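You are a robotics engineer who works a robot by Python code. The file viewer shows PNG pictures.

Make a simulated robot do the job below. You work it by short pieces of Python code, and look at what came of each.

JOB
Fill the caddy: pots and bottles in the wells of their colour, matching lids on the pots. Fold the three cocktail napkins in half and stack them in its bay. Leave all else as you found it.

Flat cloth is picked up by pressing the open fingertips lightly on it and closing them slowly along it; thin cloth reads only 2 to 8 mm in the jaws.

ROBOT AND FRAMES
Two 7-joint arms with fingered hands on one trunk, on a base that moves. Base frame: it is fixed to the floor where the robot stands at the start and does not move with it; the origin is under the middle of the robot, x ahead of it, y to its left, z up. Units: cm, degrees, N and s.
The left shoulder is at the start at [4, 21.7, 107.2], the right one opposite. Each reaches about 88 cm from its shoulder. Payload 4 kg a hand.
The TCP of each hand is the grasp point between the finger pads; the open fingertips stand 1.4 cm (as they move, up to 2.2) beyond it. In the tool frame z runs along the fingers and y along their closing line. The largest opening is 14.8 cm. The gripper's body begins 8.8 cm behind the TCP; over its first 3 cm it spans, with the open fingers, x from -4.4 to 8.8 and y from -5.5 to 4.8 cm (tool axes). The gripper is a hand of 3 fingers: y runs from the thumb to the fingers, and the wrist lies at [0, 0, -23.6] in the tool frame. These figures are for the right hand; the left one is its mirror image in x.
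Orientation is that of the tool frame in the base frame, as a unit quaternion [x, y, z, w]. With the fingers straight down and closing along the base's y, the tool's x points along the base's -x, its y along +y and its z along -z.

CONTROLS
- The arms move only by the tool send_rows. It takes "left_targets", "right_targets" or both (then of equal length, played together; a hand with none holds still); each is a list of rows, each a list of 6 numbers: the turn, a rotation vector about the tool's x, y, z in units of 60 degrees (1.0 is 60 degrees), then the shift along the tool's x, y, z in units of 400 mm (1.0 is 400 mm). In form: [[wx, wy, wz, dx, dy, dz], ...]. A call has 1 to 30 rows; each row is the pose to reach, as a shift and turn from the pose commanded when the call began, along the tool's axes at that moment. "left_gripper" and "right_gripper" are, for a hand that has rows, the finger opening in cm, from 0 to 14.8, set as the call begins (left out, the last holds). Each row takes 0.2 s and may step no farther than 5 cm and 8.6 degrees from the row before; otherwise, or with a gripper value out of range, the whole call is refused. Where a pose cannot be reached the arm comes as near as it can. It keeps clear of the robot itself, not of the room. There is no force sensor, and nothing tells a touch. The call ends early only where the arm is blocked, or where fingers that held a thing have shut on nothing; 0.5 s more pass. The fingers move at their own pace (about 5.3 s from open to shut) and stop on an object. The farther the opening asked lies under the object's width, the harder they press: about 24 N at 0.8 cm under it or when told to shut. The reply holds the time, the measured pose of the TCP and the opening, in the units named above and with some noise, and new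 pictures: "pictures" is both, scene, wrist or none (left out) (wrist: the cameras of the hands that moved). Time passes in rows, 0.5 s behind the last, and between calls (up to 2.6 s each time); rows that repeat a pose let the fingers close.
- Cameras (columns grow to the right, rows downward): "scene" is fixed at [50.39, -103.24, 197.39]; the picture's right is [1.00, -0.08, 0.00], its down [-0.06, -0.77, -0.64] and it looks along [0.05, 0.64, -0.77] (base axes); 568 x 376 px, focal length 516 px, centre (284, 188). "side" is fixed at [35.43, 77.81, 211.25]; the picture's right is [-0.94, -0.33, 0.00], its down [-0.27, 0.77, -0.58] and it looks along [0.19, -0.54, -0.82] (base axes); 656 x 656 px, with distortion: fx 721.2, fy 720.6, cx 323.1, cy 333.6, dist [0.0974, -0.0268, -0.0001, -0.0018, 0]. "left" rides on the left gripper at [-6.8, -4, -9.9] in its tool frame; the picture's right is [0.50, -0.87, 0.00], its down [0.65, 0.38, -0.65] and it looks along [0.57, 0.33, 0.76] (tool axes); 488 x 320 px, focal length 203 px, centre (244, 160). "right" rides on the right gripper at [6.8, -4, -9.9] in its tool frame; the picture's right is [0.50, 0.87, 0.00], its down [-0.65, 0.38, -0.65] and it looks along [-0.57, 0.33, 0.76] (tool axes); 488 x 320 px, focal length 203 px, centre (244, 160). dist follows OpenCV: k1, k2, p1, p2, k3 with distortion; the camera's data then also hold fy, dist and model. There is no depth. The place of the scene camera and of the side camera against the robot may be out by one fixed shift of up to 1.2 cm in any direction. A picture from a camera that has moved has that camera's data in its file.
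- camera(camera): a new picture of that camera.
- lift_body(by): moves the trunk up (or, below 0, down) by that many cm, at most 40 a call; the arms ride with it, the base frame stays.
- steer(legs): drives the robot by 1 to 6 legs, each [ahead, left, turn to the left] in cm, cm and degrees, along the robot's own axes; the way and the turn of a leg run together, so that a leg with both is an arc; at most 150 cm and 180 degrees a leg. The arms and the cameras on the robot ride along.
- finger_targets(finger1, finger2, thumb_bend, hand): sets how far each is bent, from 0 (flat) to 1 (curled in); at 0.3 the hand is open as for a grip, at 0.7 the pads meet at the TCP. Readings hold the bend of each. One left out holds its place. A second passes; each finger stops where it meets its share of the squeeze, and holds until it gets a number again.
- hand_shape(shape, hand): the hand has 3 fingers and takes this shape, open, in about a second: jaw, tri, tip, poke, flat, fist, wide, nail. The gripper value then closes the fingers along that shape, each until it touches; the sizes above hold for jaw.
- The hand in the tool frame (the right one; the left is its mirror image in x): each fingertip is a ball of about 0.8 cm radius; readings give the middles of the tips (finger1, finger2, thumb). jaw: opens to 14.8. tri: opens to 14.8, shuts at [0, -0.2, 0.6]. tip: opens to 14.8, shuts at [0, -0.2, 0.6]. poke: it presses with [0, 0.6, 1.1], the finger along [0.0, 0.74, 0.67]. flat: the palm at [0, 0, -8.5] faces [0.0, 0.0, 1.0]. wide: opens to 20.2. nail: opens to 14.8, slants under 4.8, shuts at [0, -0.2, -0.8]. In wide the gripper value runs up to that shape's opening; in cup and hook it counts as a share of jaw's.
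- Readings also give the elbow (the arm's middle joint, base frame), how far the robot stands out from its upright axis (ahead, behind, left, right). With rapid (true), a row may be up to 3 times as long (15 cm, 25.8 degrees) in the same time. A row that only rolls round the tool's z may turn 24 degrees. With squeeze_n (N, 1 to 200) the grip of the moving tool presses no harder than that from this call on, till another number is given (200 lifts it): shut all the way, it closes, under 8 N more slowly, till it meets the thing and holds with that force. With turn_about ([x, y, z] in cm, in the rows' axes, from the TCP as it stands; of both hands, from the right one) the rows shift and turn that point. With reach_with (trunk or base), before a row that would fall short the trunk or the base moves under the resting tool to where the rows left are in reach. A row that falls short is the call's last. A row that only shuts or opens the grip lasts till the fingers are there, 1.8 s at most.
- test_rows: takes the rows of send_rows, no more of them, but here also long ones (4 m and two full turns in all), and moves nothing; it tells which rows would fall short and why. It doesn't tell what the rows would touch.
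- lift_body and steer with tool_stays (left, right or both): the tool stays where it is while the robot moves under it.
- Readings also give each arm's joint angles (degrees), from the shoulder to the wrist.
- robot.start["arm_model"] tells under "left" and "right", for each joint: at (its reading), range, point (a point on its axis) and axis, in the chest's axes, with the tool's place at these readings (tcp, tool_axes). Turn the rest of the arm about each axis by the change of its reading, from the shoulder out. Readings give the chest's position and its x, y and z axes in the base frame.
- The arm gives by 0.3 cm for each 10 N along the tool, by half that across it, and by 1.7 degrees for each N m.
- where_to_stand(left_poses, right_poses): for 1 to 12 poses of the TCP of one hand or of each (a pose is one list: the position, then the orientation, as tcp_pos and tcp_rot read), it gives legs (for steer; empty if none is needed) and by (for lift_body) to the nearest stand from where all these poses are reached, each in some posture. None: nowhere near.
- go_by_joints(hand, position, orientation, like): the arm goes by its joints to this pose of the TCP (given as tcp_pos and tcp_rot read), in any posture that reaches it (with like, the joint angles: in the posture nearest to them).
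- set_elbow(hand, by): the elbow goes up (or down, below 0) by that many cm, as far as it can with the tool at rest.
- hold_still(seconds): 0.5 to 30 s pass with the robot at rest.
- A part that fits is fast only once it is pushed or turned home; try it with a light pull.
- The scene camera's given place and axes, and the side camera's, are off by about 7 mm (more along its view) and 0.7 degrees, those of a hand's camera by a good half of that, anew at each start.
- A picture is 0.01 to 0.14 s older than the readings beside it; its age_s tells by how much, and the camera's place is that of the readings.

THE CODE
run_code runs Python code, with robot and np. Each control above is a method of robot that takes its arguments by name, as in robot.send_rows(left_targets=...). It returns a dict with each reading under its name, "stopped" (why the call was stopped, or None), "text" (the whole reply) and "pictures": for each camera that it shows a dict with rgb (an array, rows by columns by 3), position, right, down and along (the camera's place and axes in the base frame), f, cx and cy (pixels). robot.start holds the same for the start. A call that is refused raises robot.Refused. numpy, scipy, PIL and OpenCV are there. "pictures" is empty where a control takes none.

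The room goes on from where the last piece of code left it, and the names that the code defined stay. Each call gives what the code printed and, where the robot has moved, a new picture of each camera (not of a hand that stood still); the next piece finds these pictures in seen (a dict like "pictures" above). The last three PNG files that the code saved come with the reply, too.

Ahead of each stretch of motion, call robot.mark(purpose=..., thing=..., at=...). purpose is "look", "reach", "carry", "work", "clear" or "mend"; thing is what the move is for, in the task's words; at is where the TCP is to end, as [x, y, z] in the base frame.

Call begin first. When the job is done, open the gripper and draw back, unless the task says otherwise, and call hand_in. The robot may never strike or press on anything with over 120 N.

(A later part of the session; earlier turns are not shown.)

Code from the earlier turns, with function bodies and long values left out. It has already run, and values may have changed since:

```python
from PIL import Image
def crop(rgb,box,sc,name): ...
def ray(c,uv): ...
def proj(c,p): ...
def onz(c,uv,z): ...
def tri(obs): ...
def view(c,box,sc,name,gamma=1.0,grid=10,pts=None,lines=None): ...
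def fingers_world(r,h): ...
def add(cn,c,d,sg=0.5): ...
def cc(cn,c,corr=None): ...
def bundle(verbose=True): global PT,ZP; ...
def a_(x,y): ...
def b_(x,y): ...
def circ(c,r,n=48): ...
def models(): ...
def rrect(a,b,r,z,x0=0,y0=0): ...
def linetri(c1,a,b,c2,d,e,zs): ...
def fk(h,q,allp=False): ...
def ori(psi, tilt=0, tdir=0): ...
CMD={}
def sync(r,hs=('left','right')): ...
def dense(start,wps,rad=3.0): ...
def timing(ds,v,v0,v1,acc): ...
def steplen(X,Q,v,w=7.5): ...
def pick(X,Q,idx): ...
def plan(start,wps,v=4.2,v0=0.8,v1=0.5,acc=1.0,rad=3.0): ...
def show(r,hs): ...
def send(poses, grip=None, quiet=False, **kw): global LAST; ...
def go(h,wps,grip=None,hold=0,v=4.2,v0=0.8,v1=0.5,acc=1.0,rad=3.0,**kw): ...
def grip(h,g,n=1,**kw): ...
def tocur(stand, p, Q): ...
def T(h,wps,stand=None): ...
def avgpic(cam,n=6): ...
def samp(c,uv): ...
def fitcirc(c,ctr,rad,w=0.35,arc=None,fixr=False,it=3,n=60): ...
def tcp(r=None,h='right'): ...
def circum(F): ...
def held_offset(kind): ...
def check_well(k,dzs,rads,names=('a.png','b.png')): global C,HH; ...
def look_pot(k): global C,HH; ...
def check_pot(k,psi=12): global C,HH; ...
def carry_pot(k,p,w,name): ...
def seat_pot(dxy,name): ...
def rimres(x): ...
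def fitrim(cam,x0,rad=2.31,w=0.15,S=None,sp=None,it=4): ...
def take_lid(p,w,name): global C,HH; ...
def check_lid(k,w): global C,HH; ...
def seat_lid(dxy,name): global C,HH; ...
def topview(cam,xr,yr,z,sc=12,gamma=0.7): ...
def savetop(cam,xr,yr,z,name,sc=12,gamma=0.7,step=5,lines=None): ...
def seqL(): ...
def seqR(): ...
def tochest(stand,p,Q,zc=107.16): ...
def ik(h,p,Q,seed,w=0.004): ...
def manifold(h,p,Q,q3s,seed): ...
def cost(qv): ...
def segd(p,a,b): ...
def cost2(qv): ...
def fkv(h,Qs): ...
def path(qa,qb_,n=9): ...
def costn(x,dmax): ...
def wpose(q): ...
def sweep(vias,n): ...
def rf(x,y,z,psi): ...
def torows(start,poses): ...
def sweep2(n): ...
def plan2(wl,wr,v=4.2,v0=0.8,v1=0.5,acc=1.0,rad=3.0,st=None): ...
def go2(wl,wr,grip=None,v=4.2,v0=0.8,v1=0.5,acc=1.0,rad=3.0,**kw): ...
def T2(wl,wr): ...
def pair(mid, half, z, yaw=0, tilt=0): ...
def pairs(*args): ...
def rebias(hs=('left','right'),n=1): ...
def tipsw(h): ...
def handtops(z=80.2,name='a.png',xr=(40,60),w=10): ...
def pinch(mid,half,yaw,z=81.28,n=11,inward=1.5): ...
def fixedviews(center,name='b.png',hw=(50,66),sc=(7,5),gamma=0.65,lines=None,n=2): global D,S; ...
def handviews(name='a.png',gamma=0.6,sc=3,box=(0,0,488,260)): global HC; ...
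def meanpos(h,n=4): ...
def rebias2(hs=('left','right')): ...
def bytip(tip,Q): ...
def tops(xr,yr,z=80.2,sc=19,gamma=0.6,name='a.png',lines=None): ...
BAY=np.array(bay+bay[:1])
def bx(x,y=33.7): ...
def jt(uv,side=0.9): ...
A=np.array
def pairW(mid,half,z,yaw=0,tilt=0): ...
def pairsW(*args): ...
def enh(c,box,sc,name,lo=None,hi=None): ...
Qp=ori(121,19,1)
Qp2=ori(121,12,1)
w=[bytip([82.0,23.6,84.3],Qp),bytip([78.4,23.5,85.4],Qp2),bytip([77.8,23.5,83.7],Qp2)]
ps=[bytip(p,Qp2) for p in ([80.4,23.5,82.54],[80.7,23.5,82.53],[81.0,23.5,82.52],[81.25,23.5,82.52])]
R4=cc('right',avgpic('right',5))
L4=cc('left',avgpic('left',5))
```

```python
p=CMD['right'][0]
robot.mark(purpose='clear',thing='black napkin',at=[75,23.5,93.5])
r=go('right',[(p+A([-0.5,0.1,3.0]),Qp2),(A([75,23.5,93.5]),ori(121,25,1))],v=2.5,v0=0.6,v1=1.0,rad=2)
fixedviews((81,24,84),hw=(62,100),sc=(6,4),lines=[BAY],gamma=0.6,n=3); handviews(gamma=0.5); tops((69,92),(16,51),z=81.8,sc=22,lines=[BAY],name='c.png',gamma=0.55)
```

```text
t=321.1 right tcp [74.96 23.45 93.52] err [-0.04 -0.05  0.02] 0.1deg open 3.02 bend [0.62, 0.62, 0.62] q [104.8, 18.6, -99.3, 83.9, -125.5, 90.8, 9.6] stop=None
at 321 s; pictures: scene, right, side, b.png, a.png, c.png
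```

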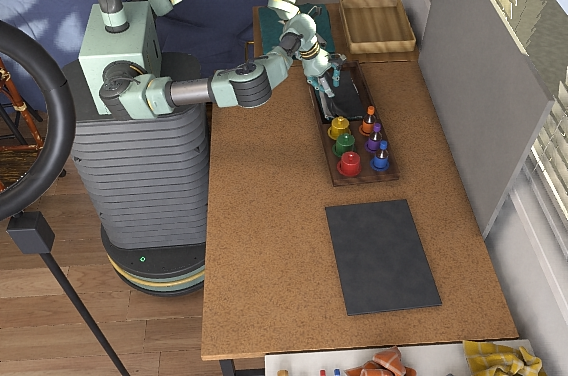

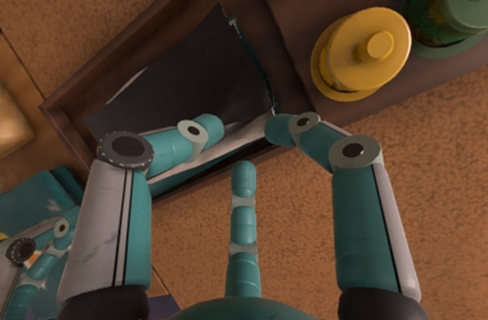

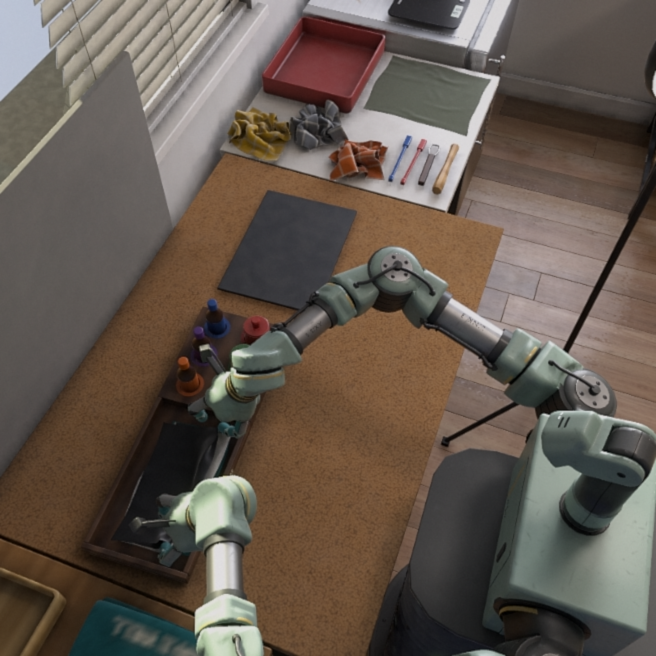

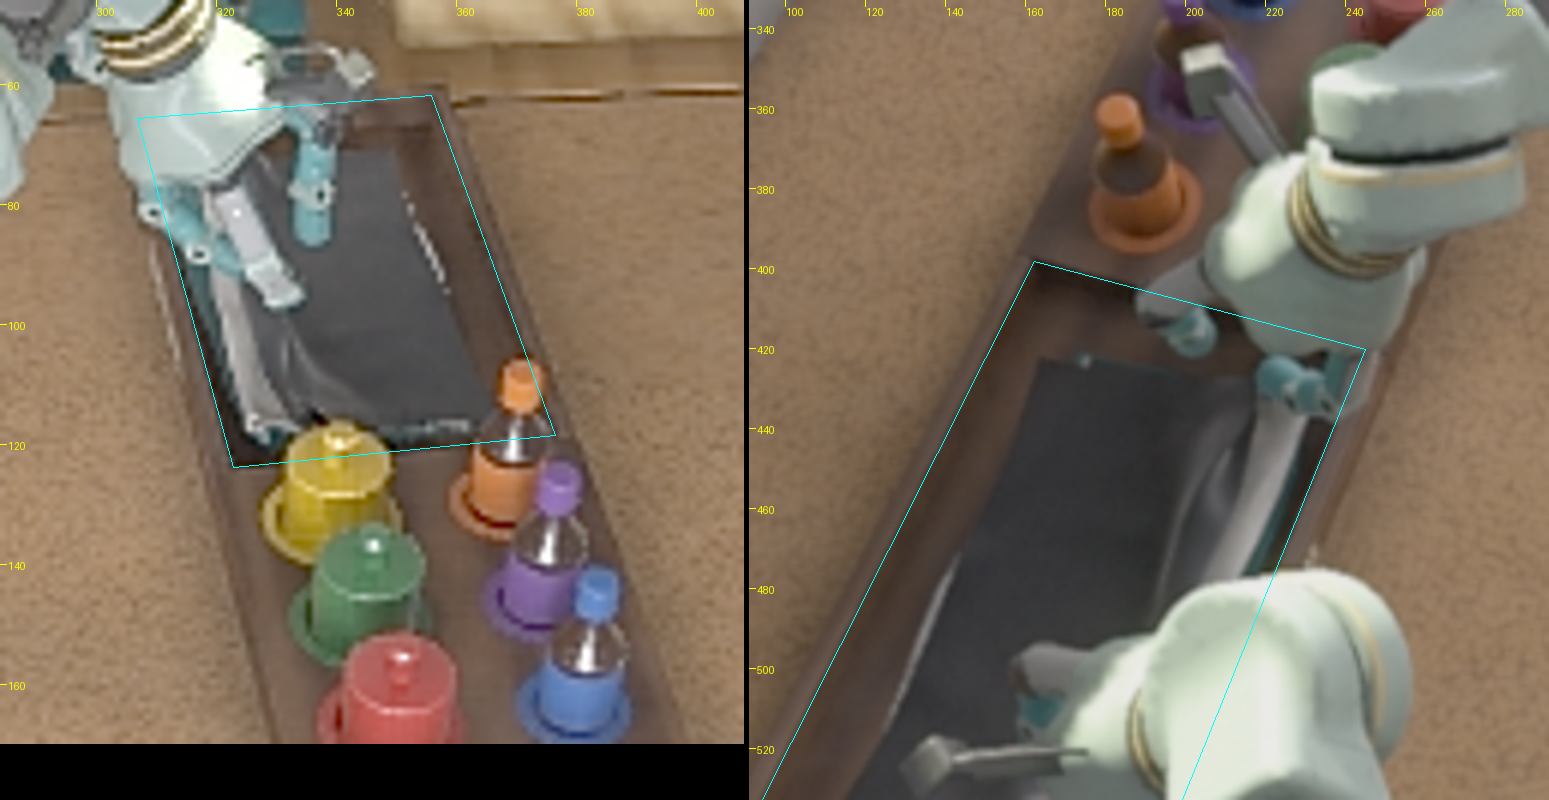

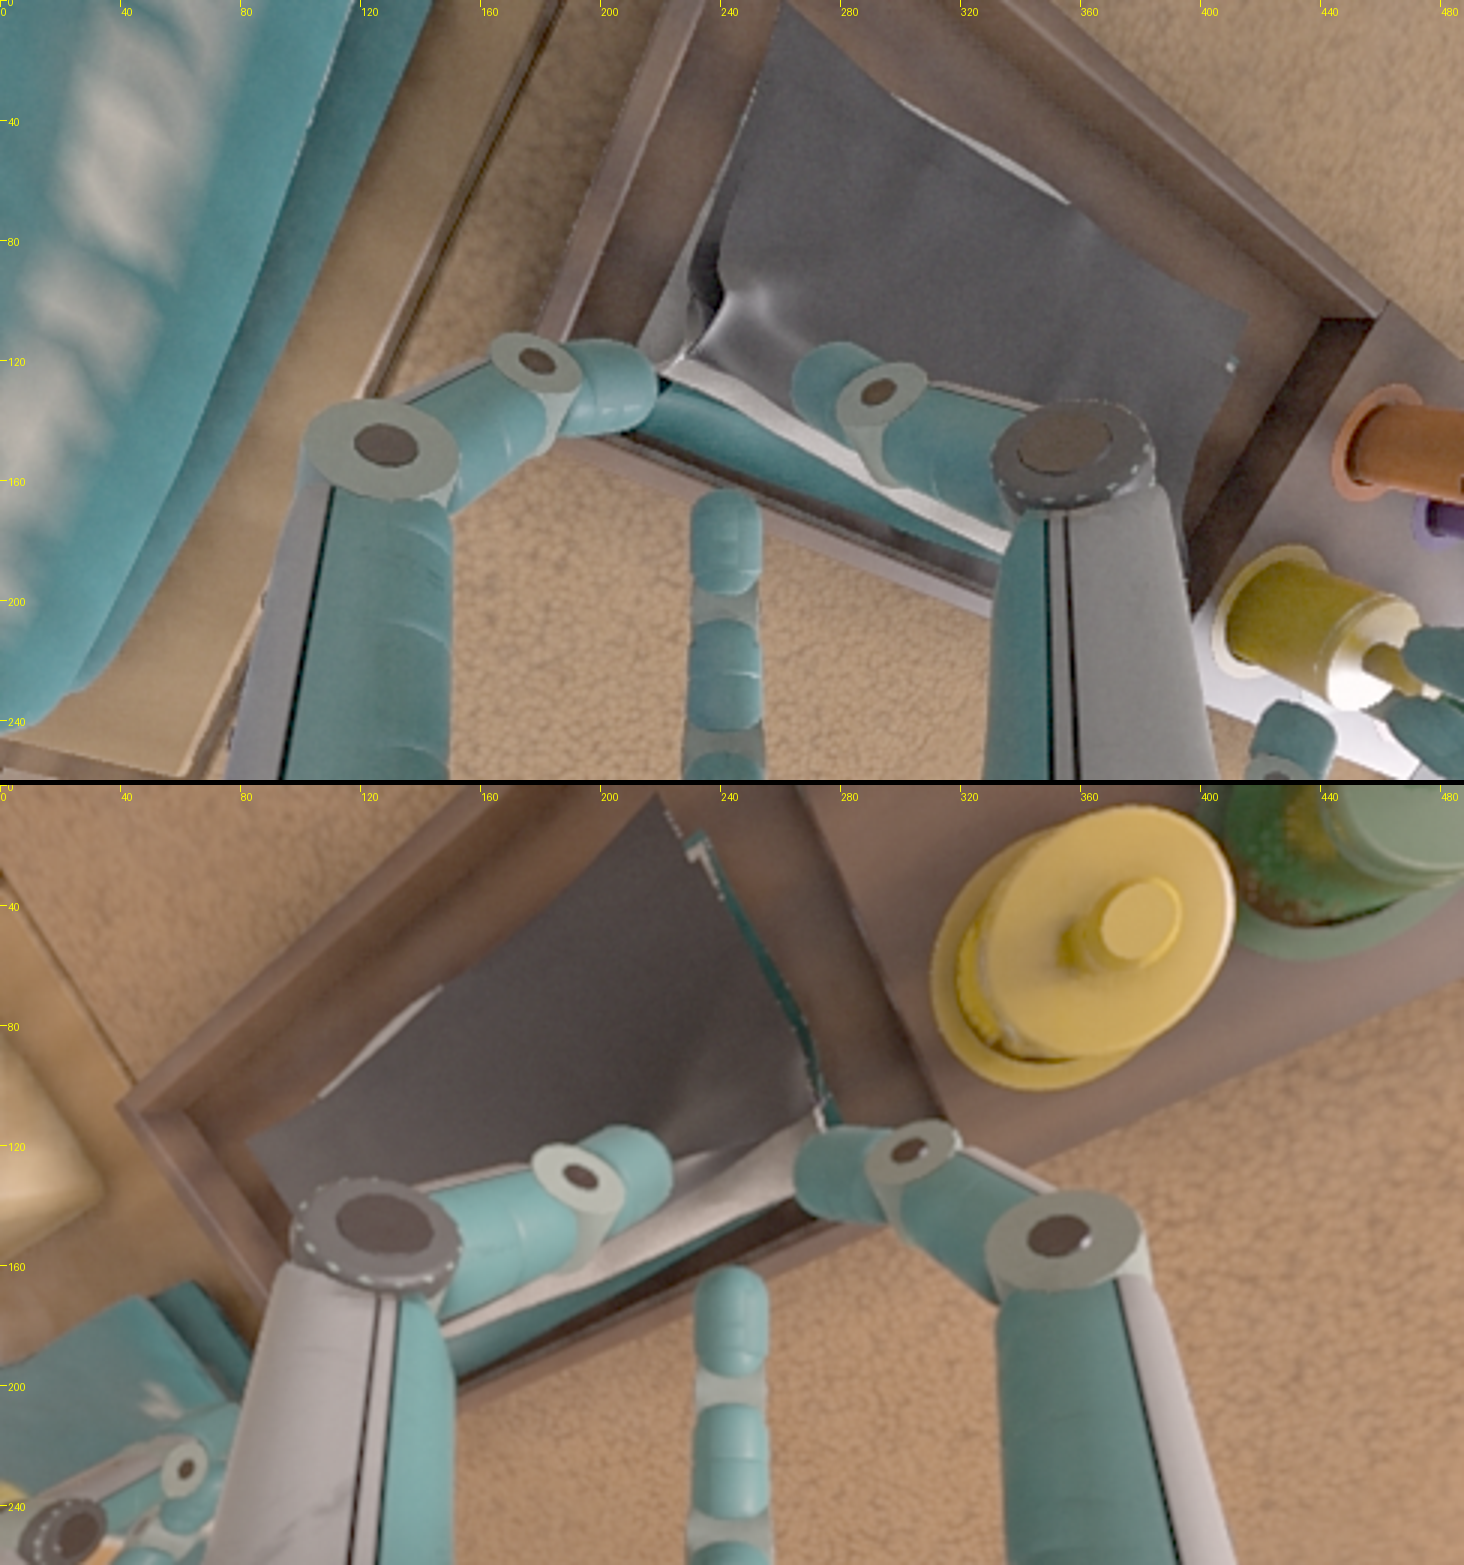

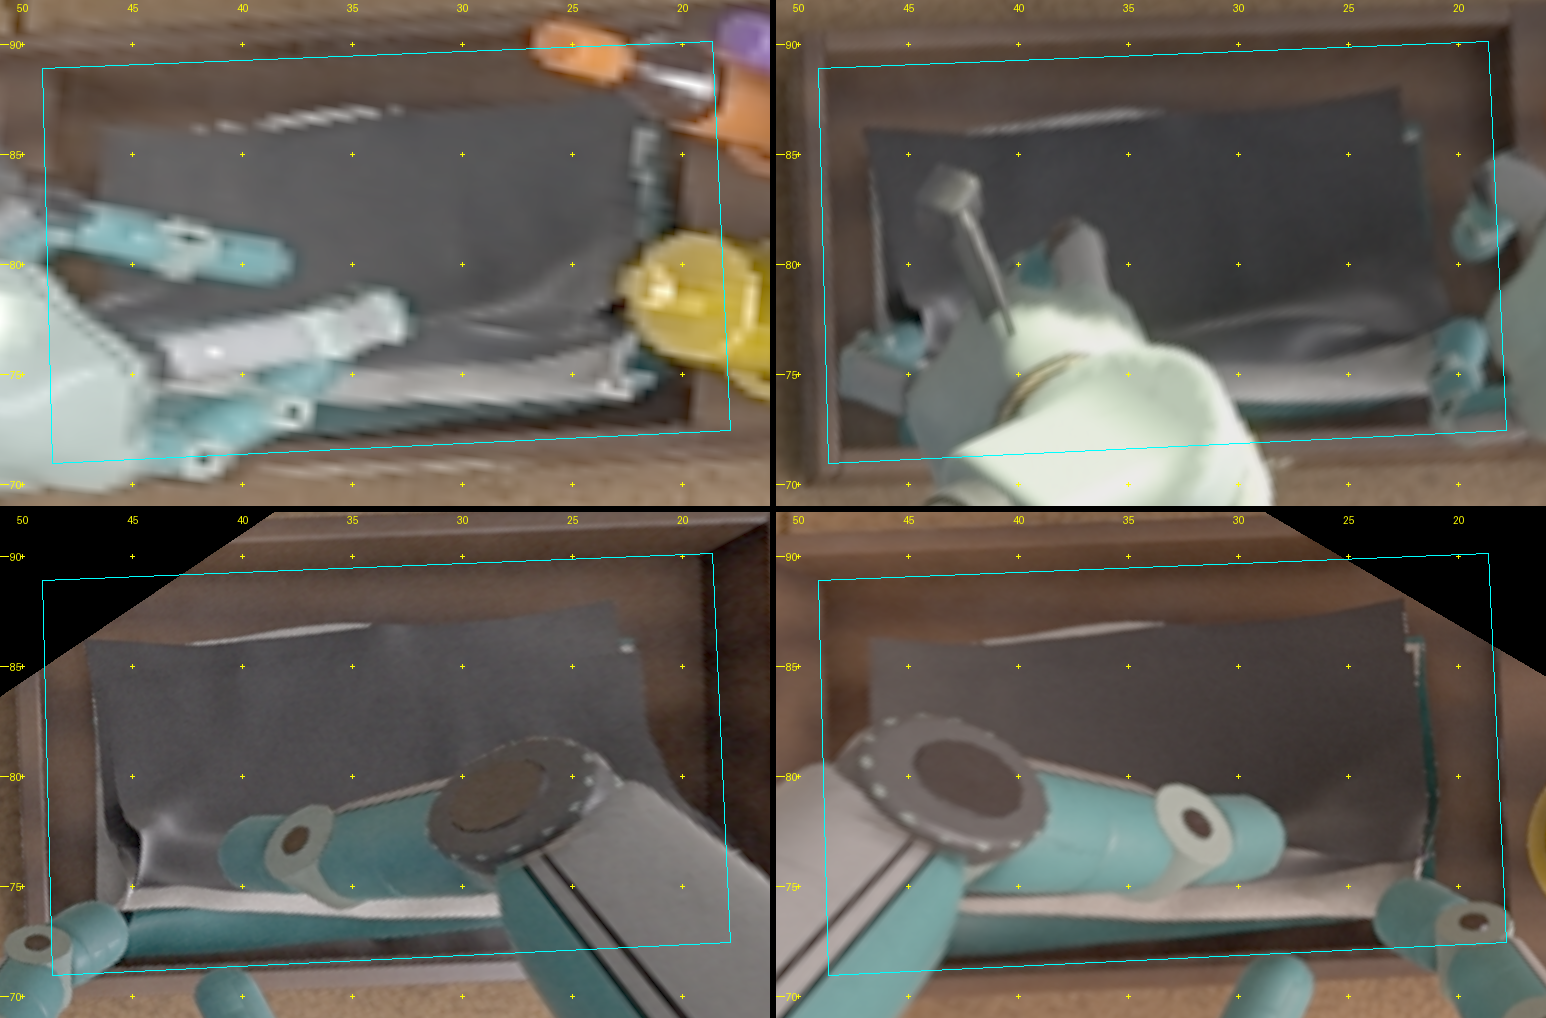

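```python
wl=[(A([56,48,100]),ori(61,22,0))]; wr=[(A([56,18,100]),ori(120,22,0))]
robot.mark(purpose='clear',thing='caddy',at=[56,33,100])
r=go2(wl,wr,grip=10.0,v=2.6,v0=0.8,v1=0.5)
S=cc('scene',avgpic('scene',5)); D=cc('side',avgpic('side',5))
view(S,(295,50,410,195),7,'a.png',0.7,grid=10); view(D,(75,285,300,590),4,'b.png',0.6,grid=20)
st=robot.start['pictures']; print(st.keys())
im=Image.new('RGB',(656*2,656+376)); 
im.paste(Image.fromarray(st['scene']['rgb']),(0,0)); im.paste(Image.fromarray(S['rgb'].astype(np.uint8)),(656,0))
if 'side' in st: im.paste(Image.fromarray(st['side']['rgb']),(0,376))
im.paste(Image.fromarray(D['rgb'].astype(np.uint8)),(656,376)); im.save('c.png')
```

```text
t=323.7 left tcp [56.   47.98 99.99] err [ 0.   -0.02 -0.01] 0.3deg open 9.8 bend [0.43, 0.43, 0.44] q [125.8, 43.4, -104.0, 126.5, -114.1, 96.5, 23.3] stop=None
t=323.7 right tcp [ 55.94  17.95 100.  ] err [-0.06 -0.05  0.  ] 0.3deg open 9.8 bend [0.43, 0.43, 0.44] q [117.8, 34.5, -93.4, 124.6, -119.9, 105.5, 26.6] stop=None
dict_keys(['scene', 'right', 'left', 'side'])
at 324 s; pictures: scene, right, left, side, a.png, b.png, c.png
```

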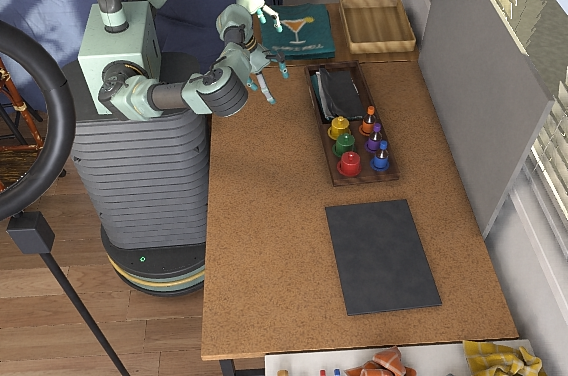

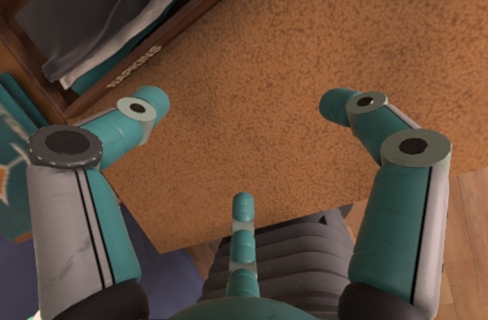

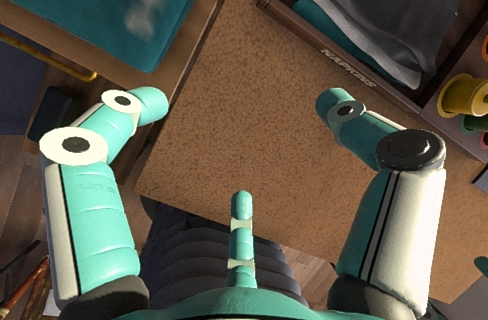

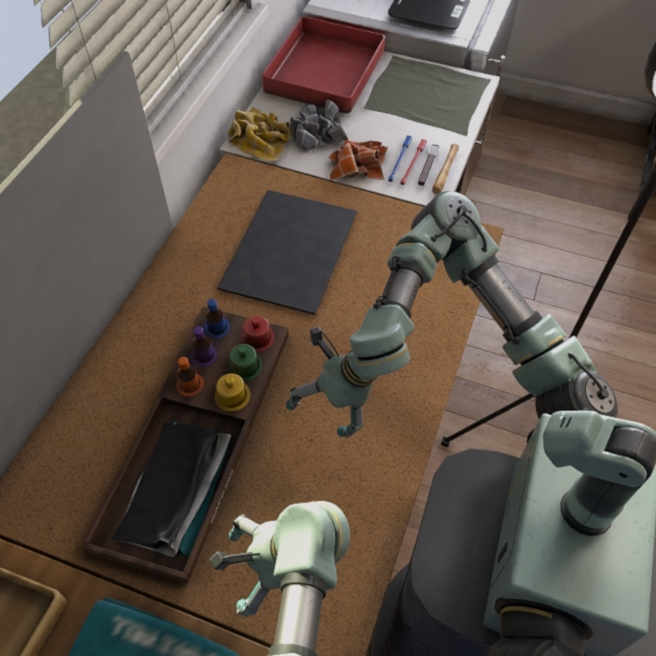

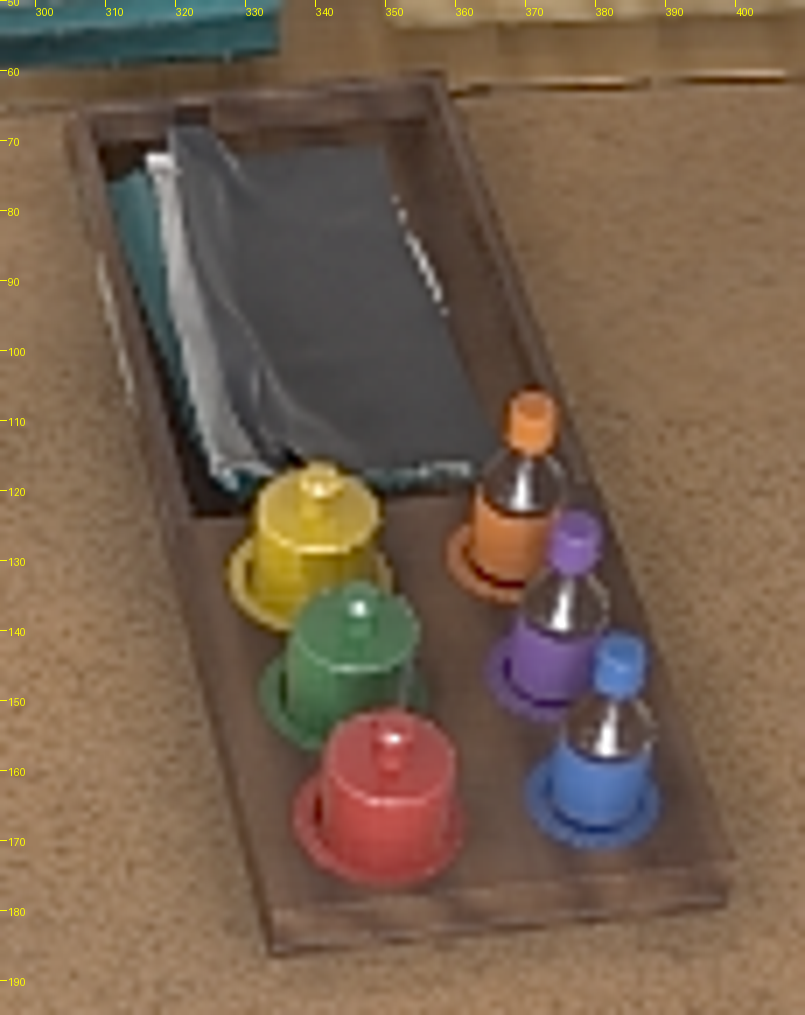

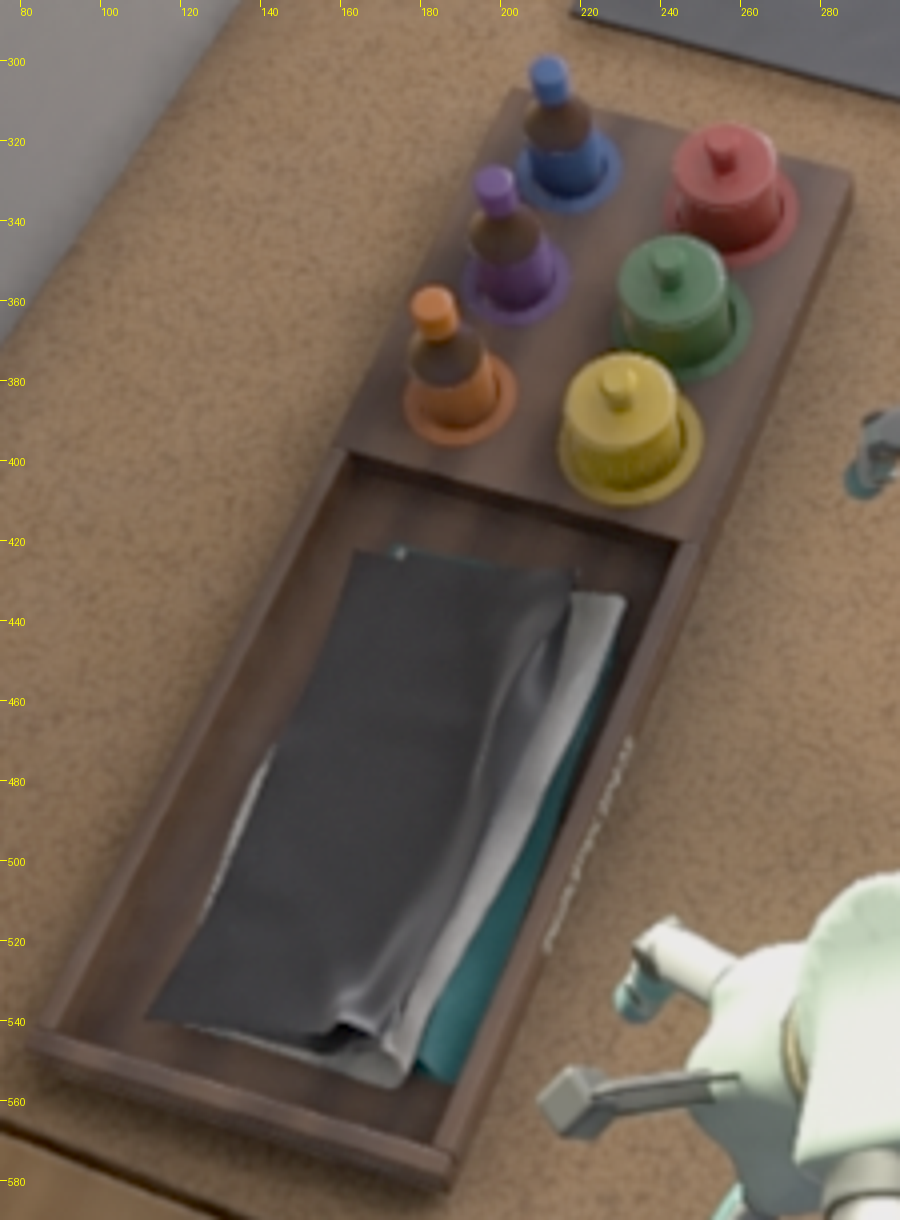

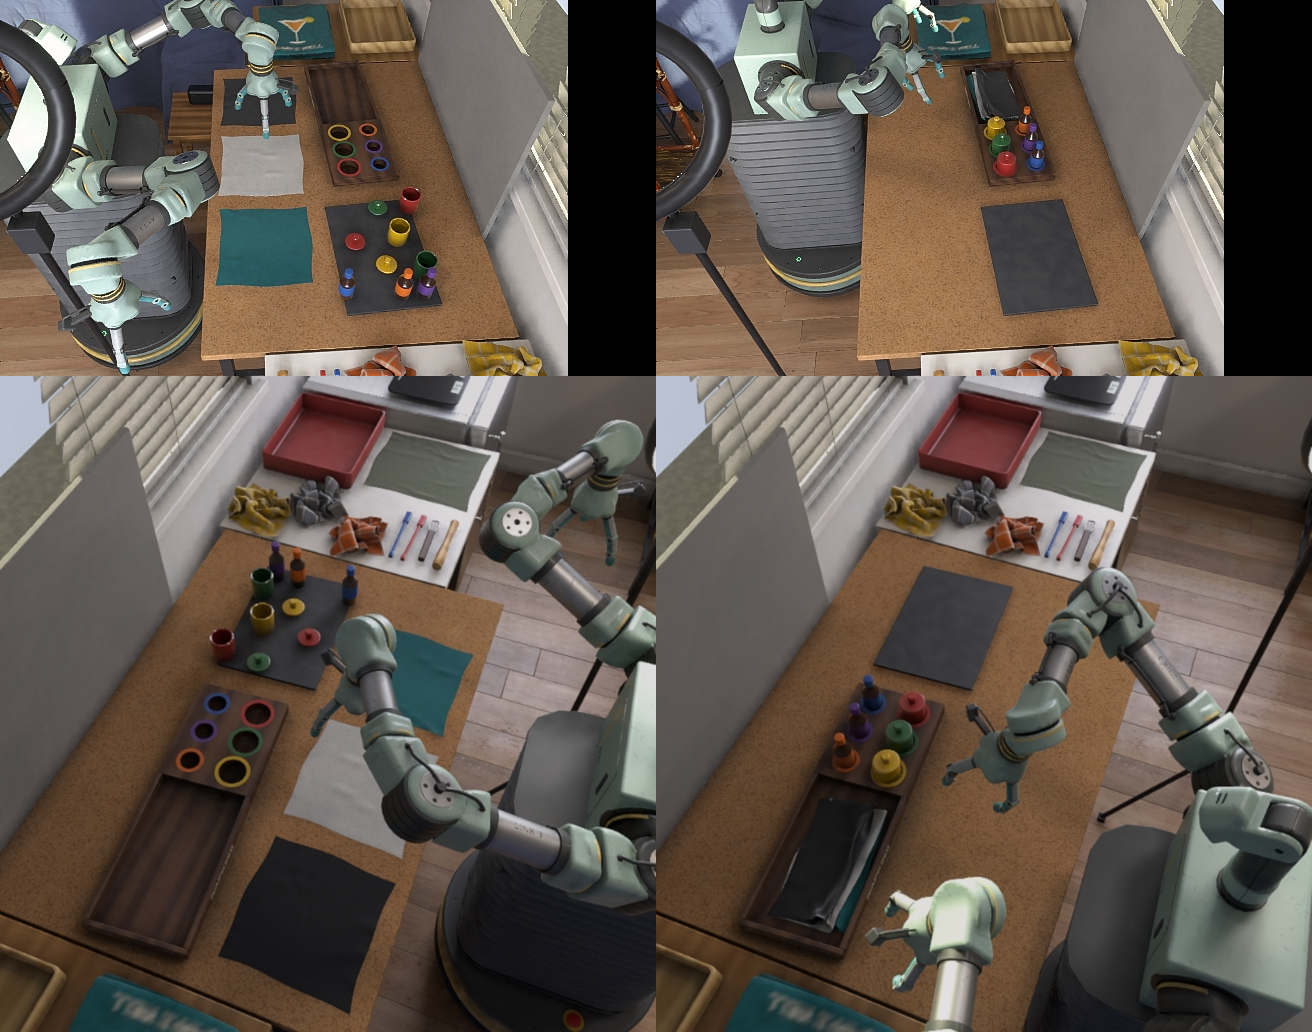

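```python
Lf=cc('left',avgpic('left',5)); Rf=cc('right',avgpic('right',5))
view(Rf,(0,0,170,110),8,'a.png',0.5,grid=10); view(Lf,(290,0,470,110),8,'b.png',0.5,grid=10); view(S,(305,58,345,90),25,'c.png',0.6,grid=5)
for uv in ((323,65),(317.5,72),(312,75)):
    o,d=ray(S,A(uv,float)); print(uv,o+d*(45.6-o[1])/d[1])
print(tri([(S,A([324,65.])),(D,A([160,538.]))]))
print(tri([(S,A([320,66.])),(D,A([168,543.]))]))
```

```text
(323, 65) [76.25 45.6  85.66]
(317.5, 72) [74.41 45.6  82.76]
(312, 75) [72.47 45.6  81.59]
(array([76.59, 45.11, 86.02]), [array([ 0.2, -0.1]), array([0.4, 0.2])])
(array([75.14, 45.33, 85.51]), [array([-0.,  0.]), array([-0.1, -0. ])])
at 324 s; pictures: a.png, b.png, c.png
```

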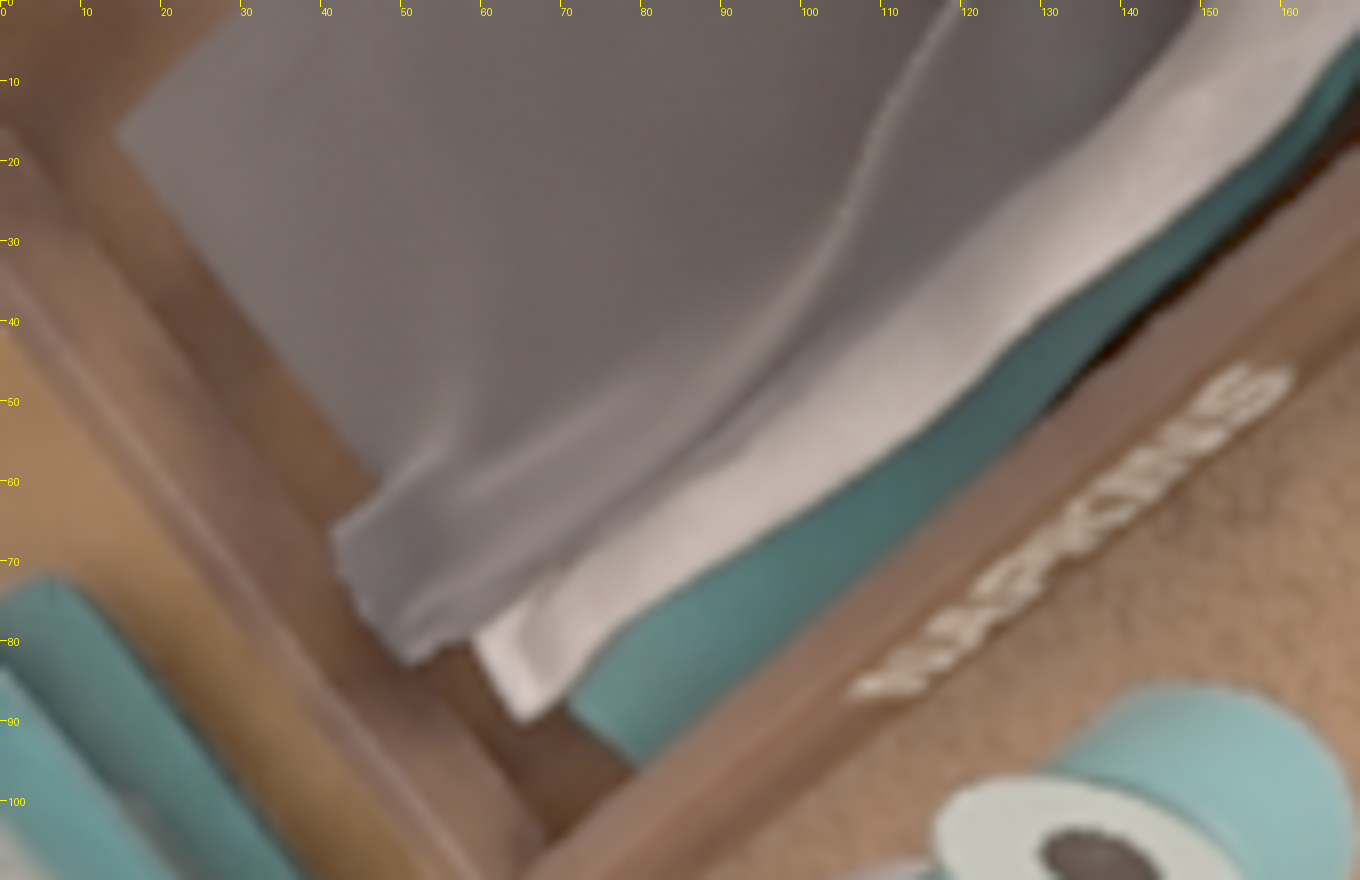

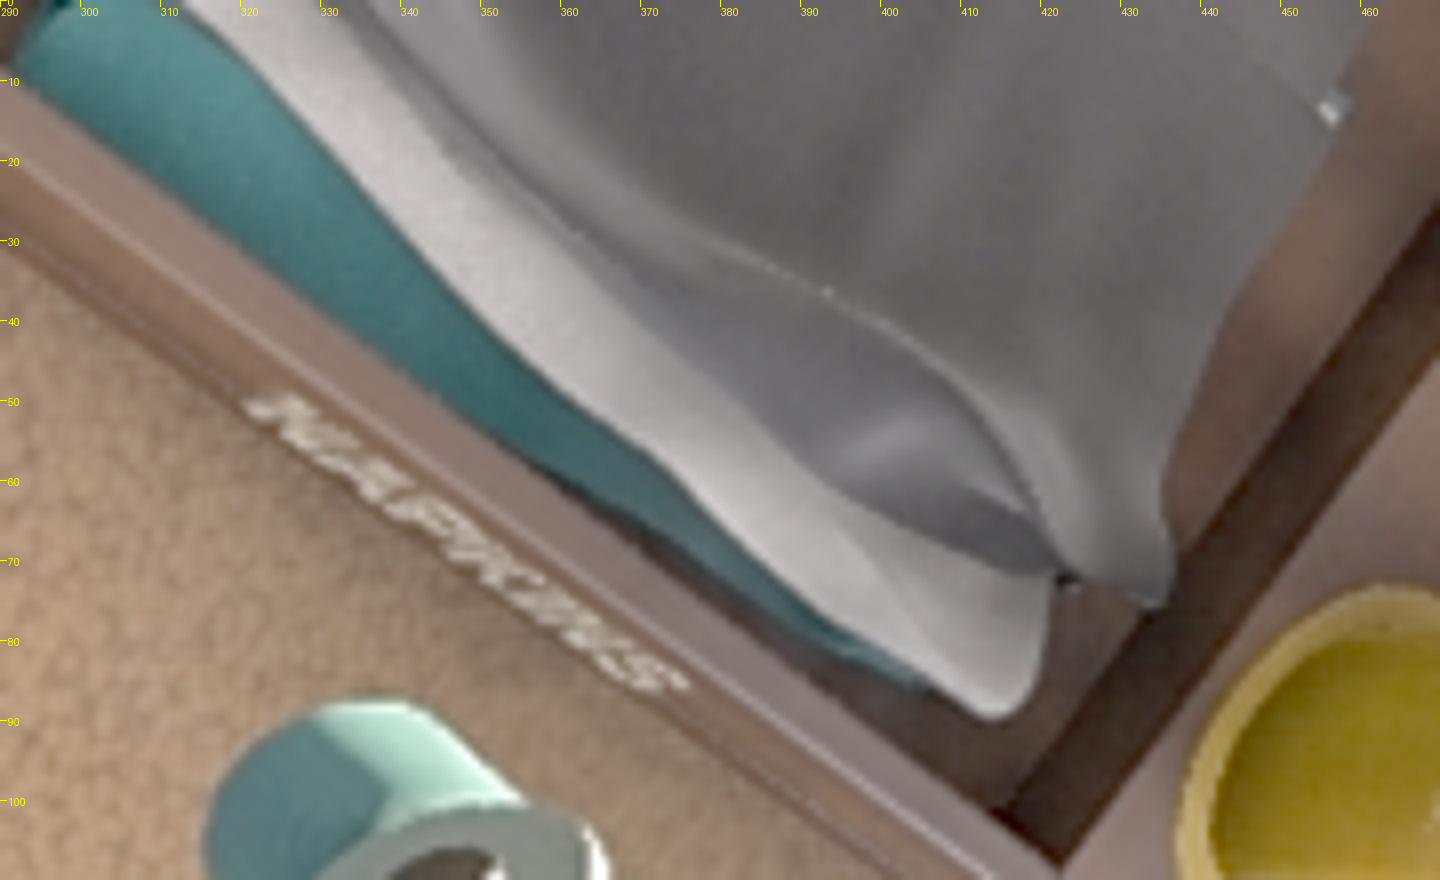

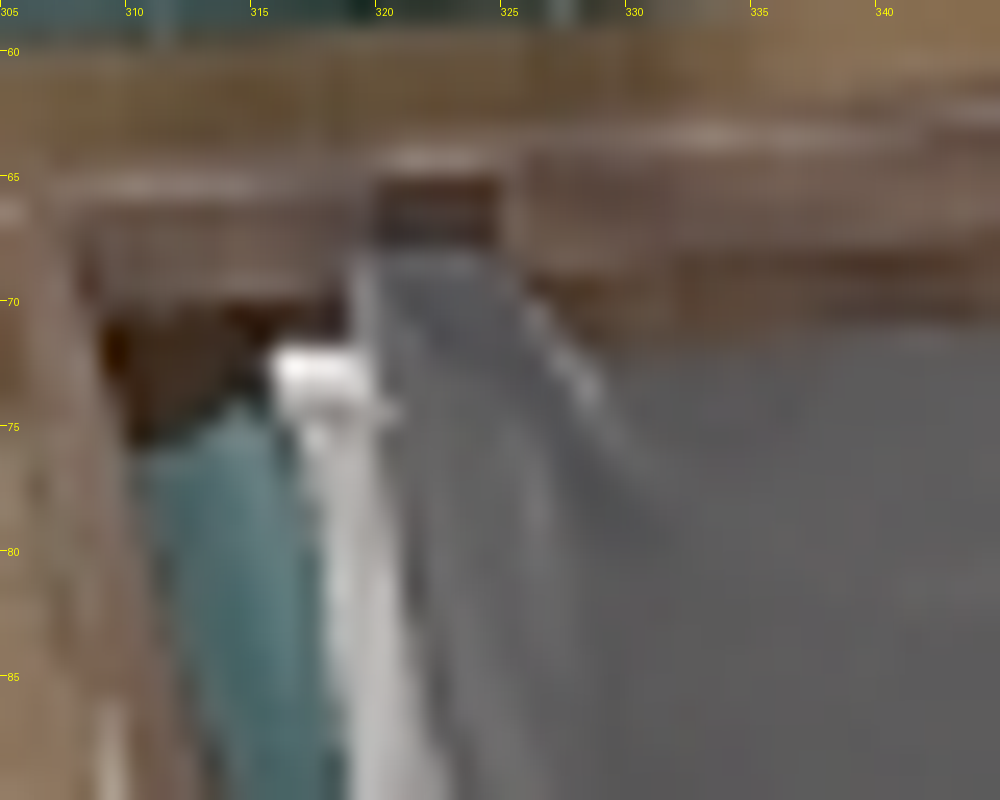

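```python
from PIL import Image
a = robot.camera(camera="scene")
b = robot.camera(camera="side")
ia = a["pictures"]["scene"]["rgb"]; ib = b["pictures"]["side"]["rgb"]
Image.fromarray(np.asarray(ia).astype(np.uint8)).resize((568*2,376*2), Image.LANCZOS).save("final_scene.png")
Image.fromarray(np.asarray(ib).astype(np.uint8)).resize((656*2,656*2), Image.LANCZOS).save("final_side.png")
print(b["text"][:1200])
```

```text
taken
at 324 s; pictures: final_scene.png, final_side.png
```

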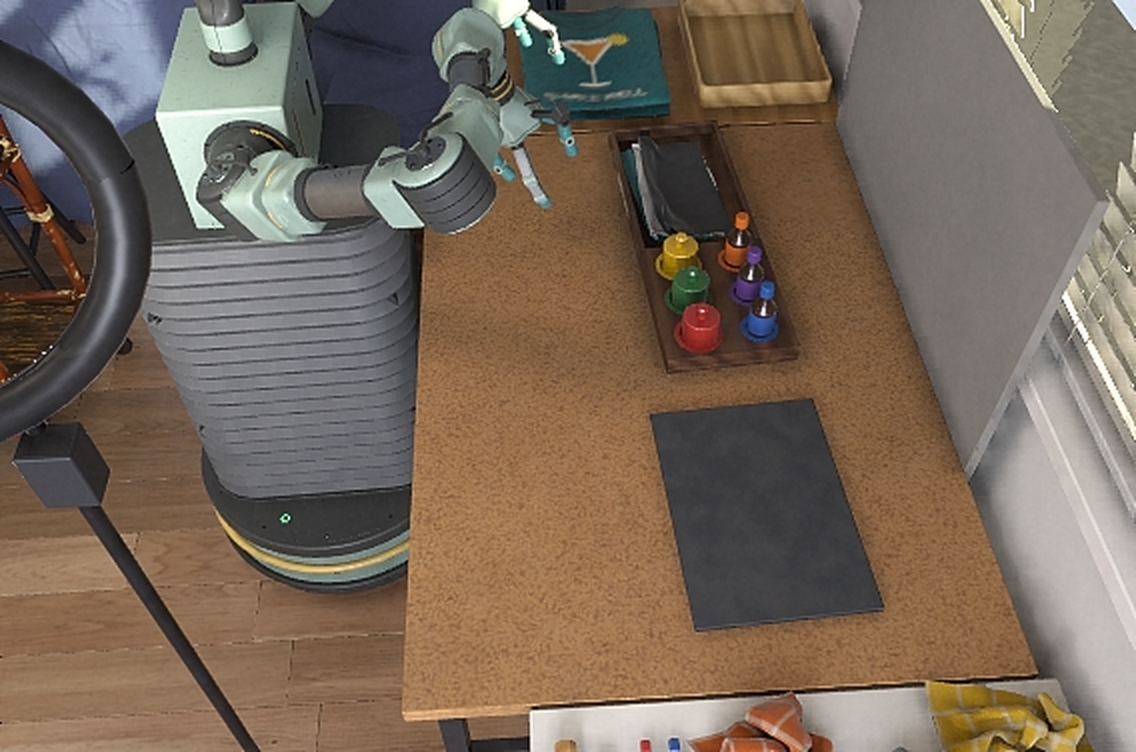

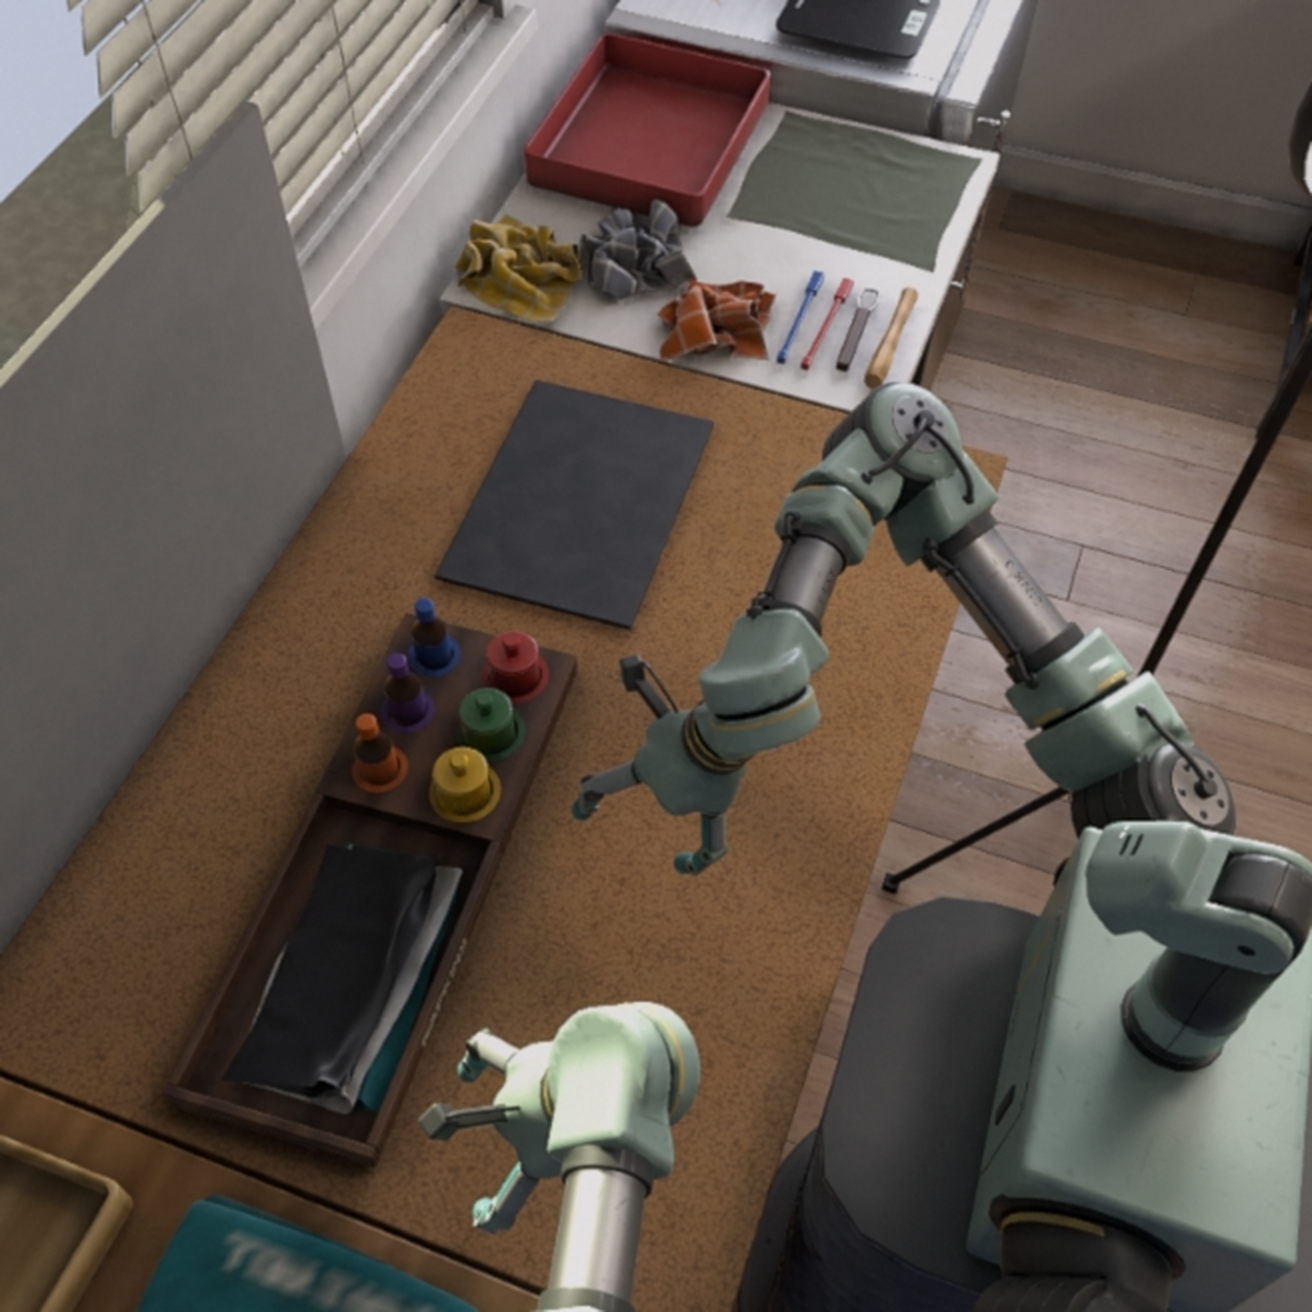

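Request:
hand_in()

```text
Handed in.
```

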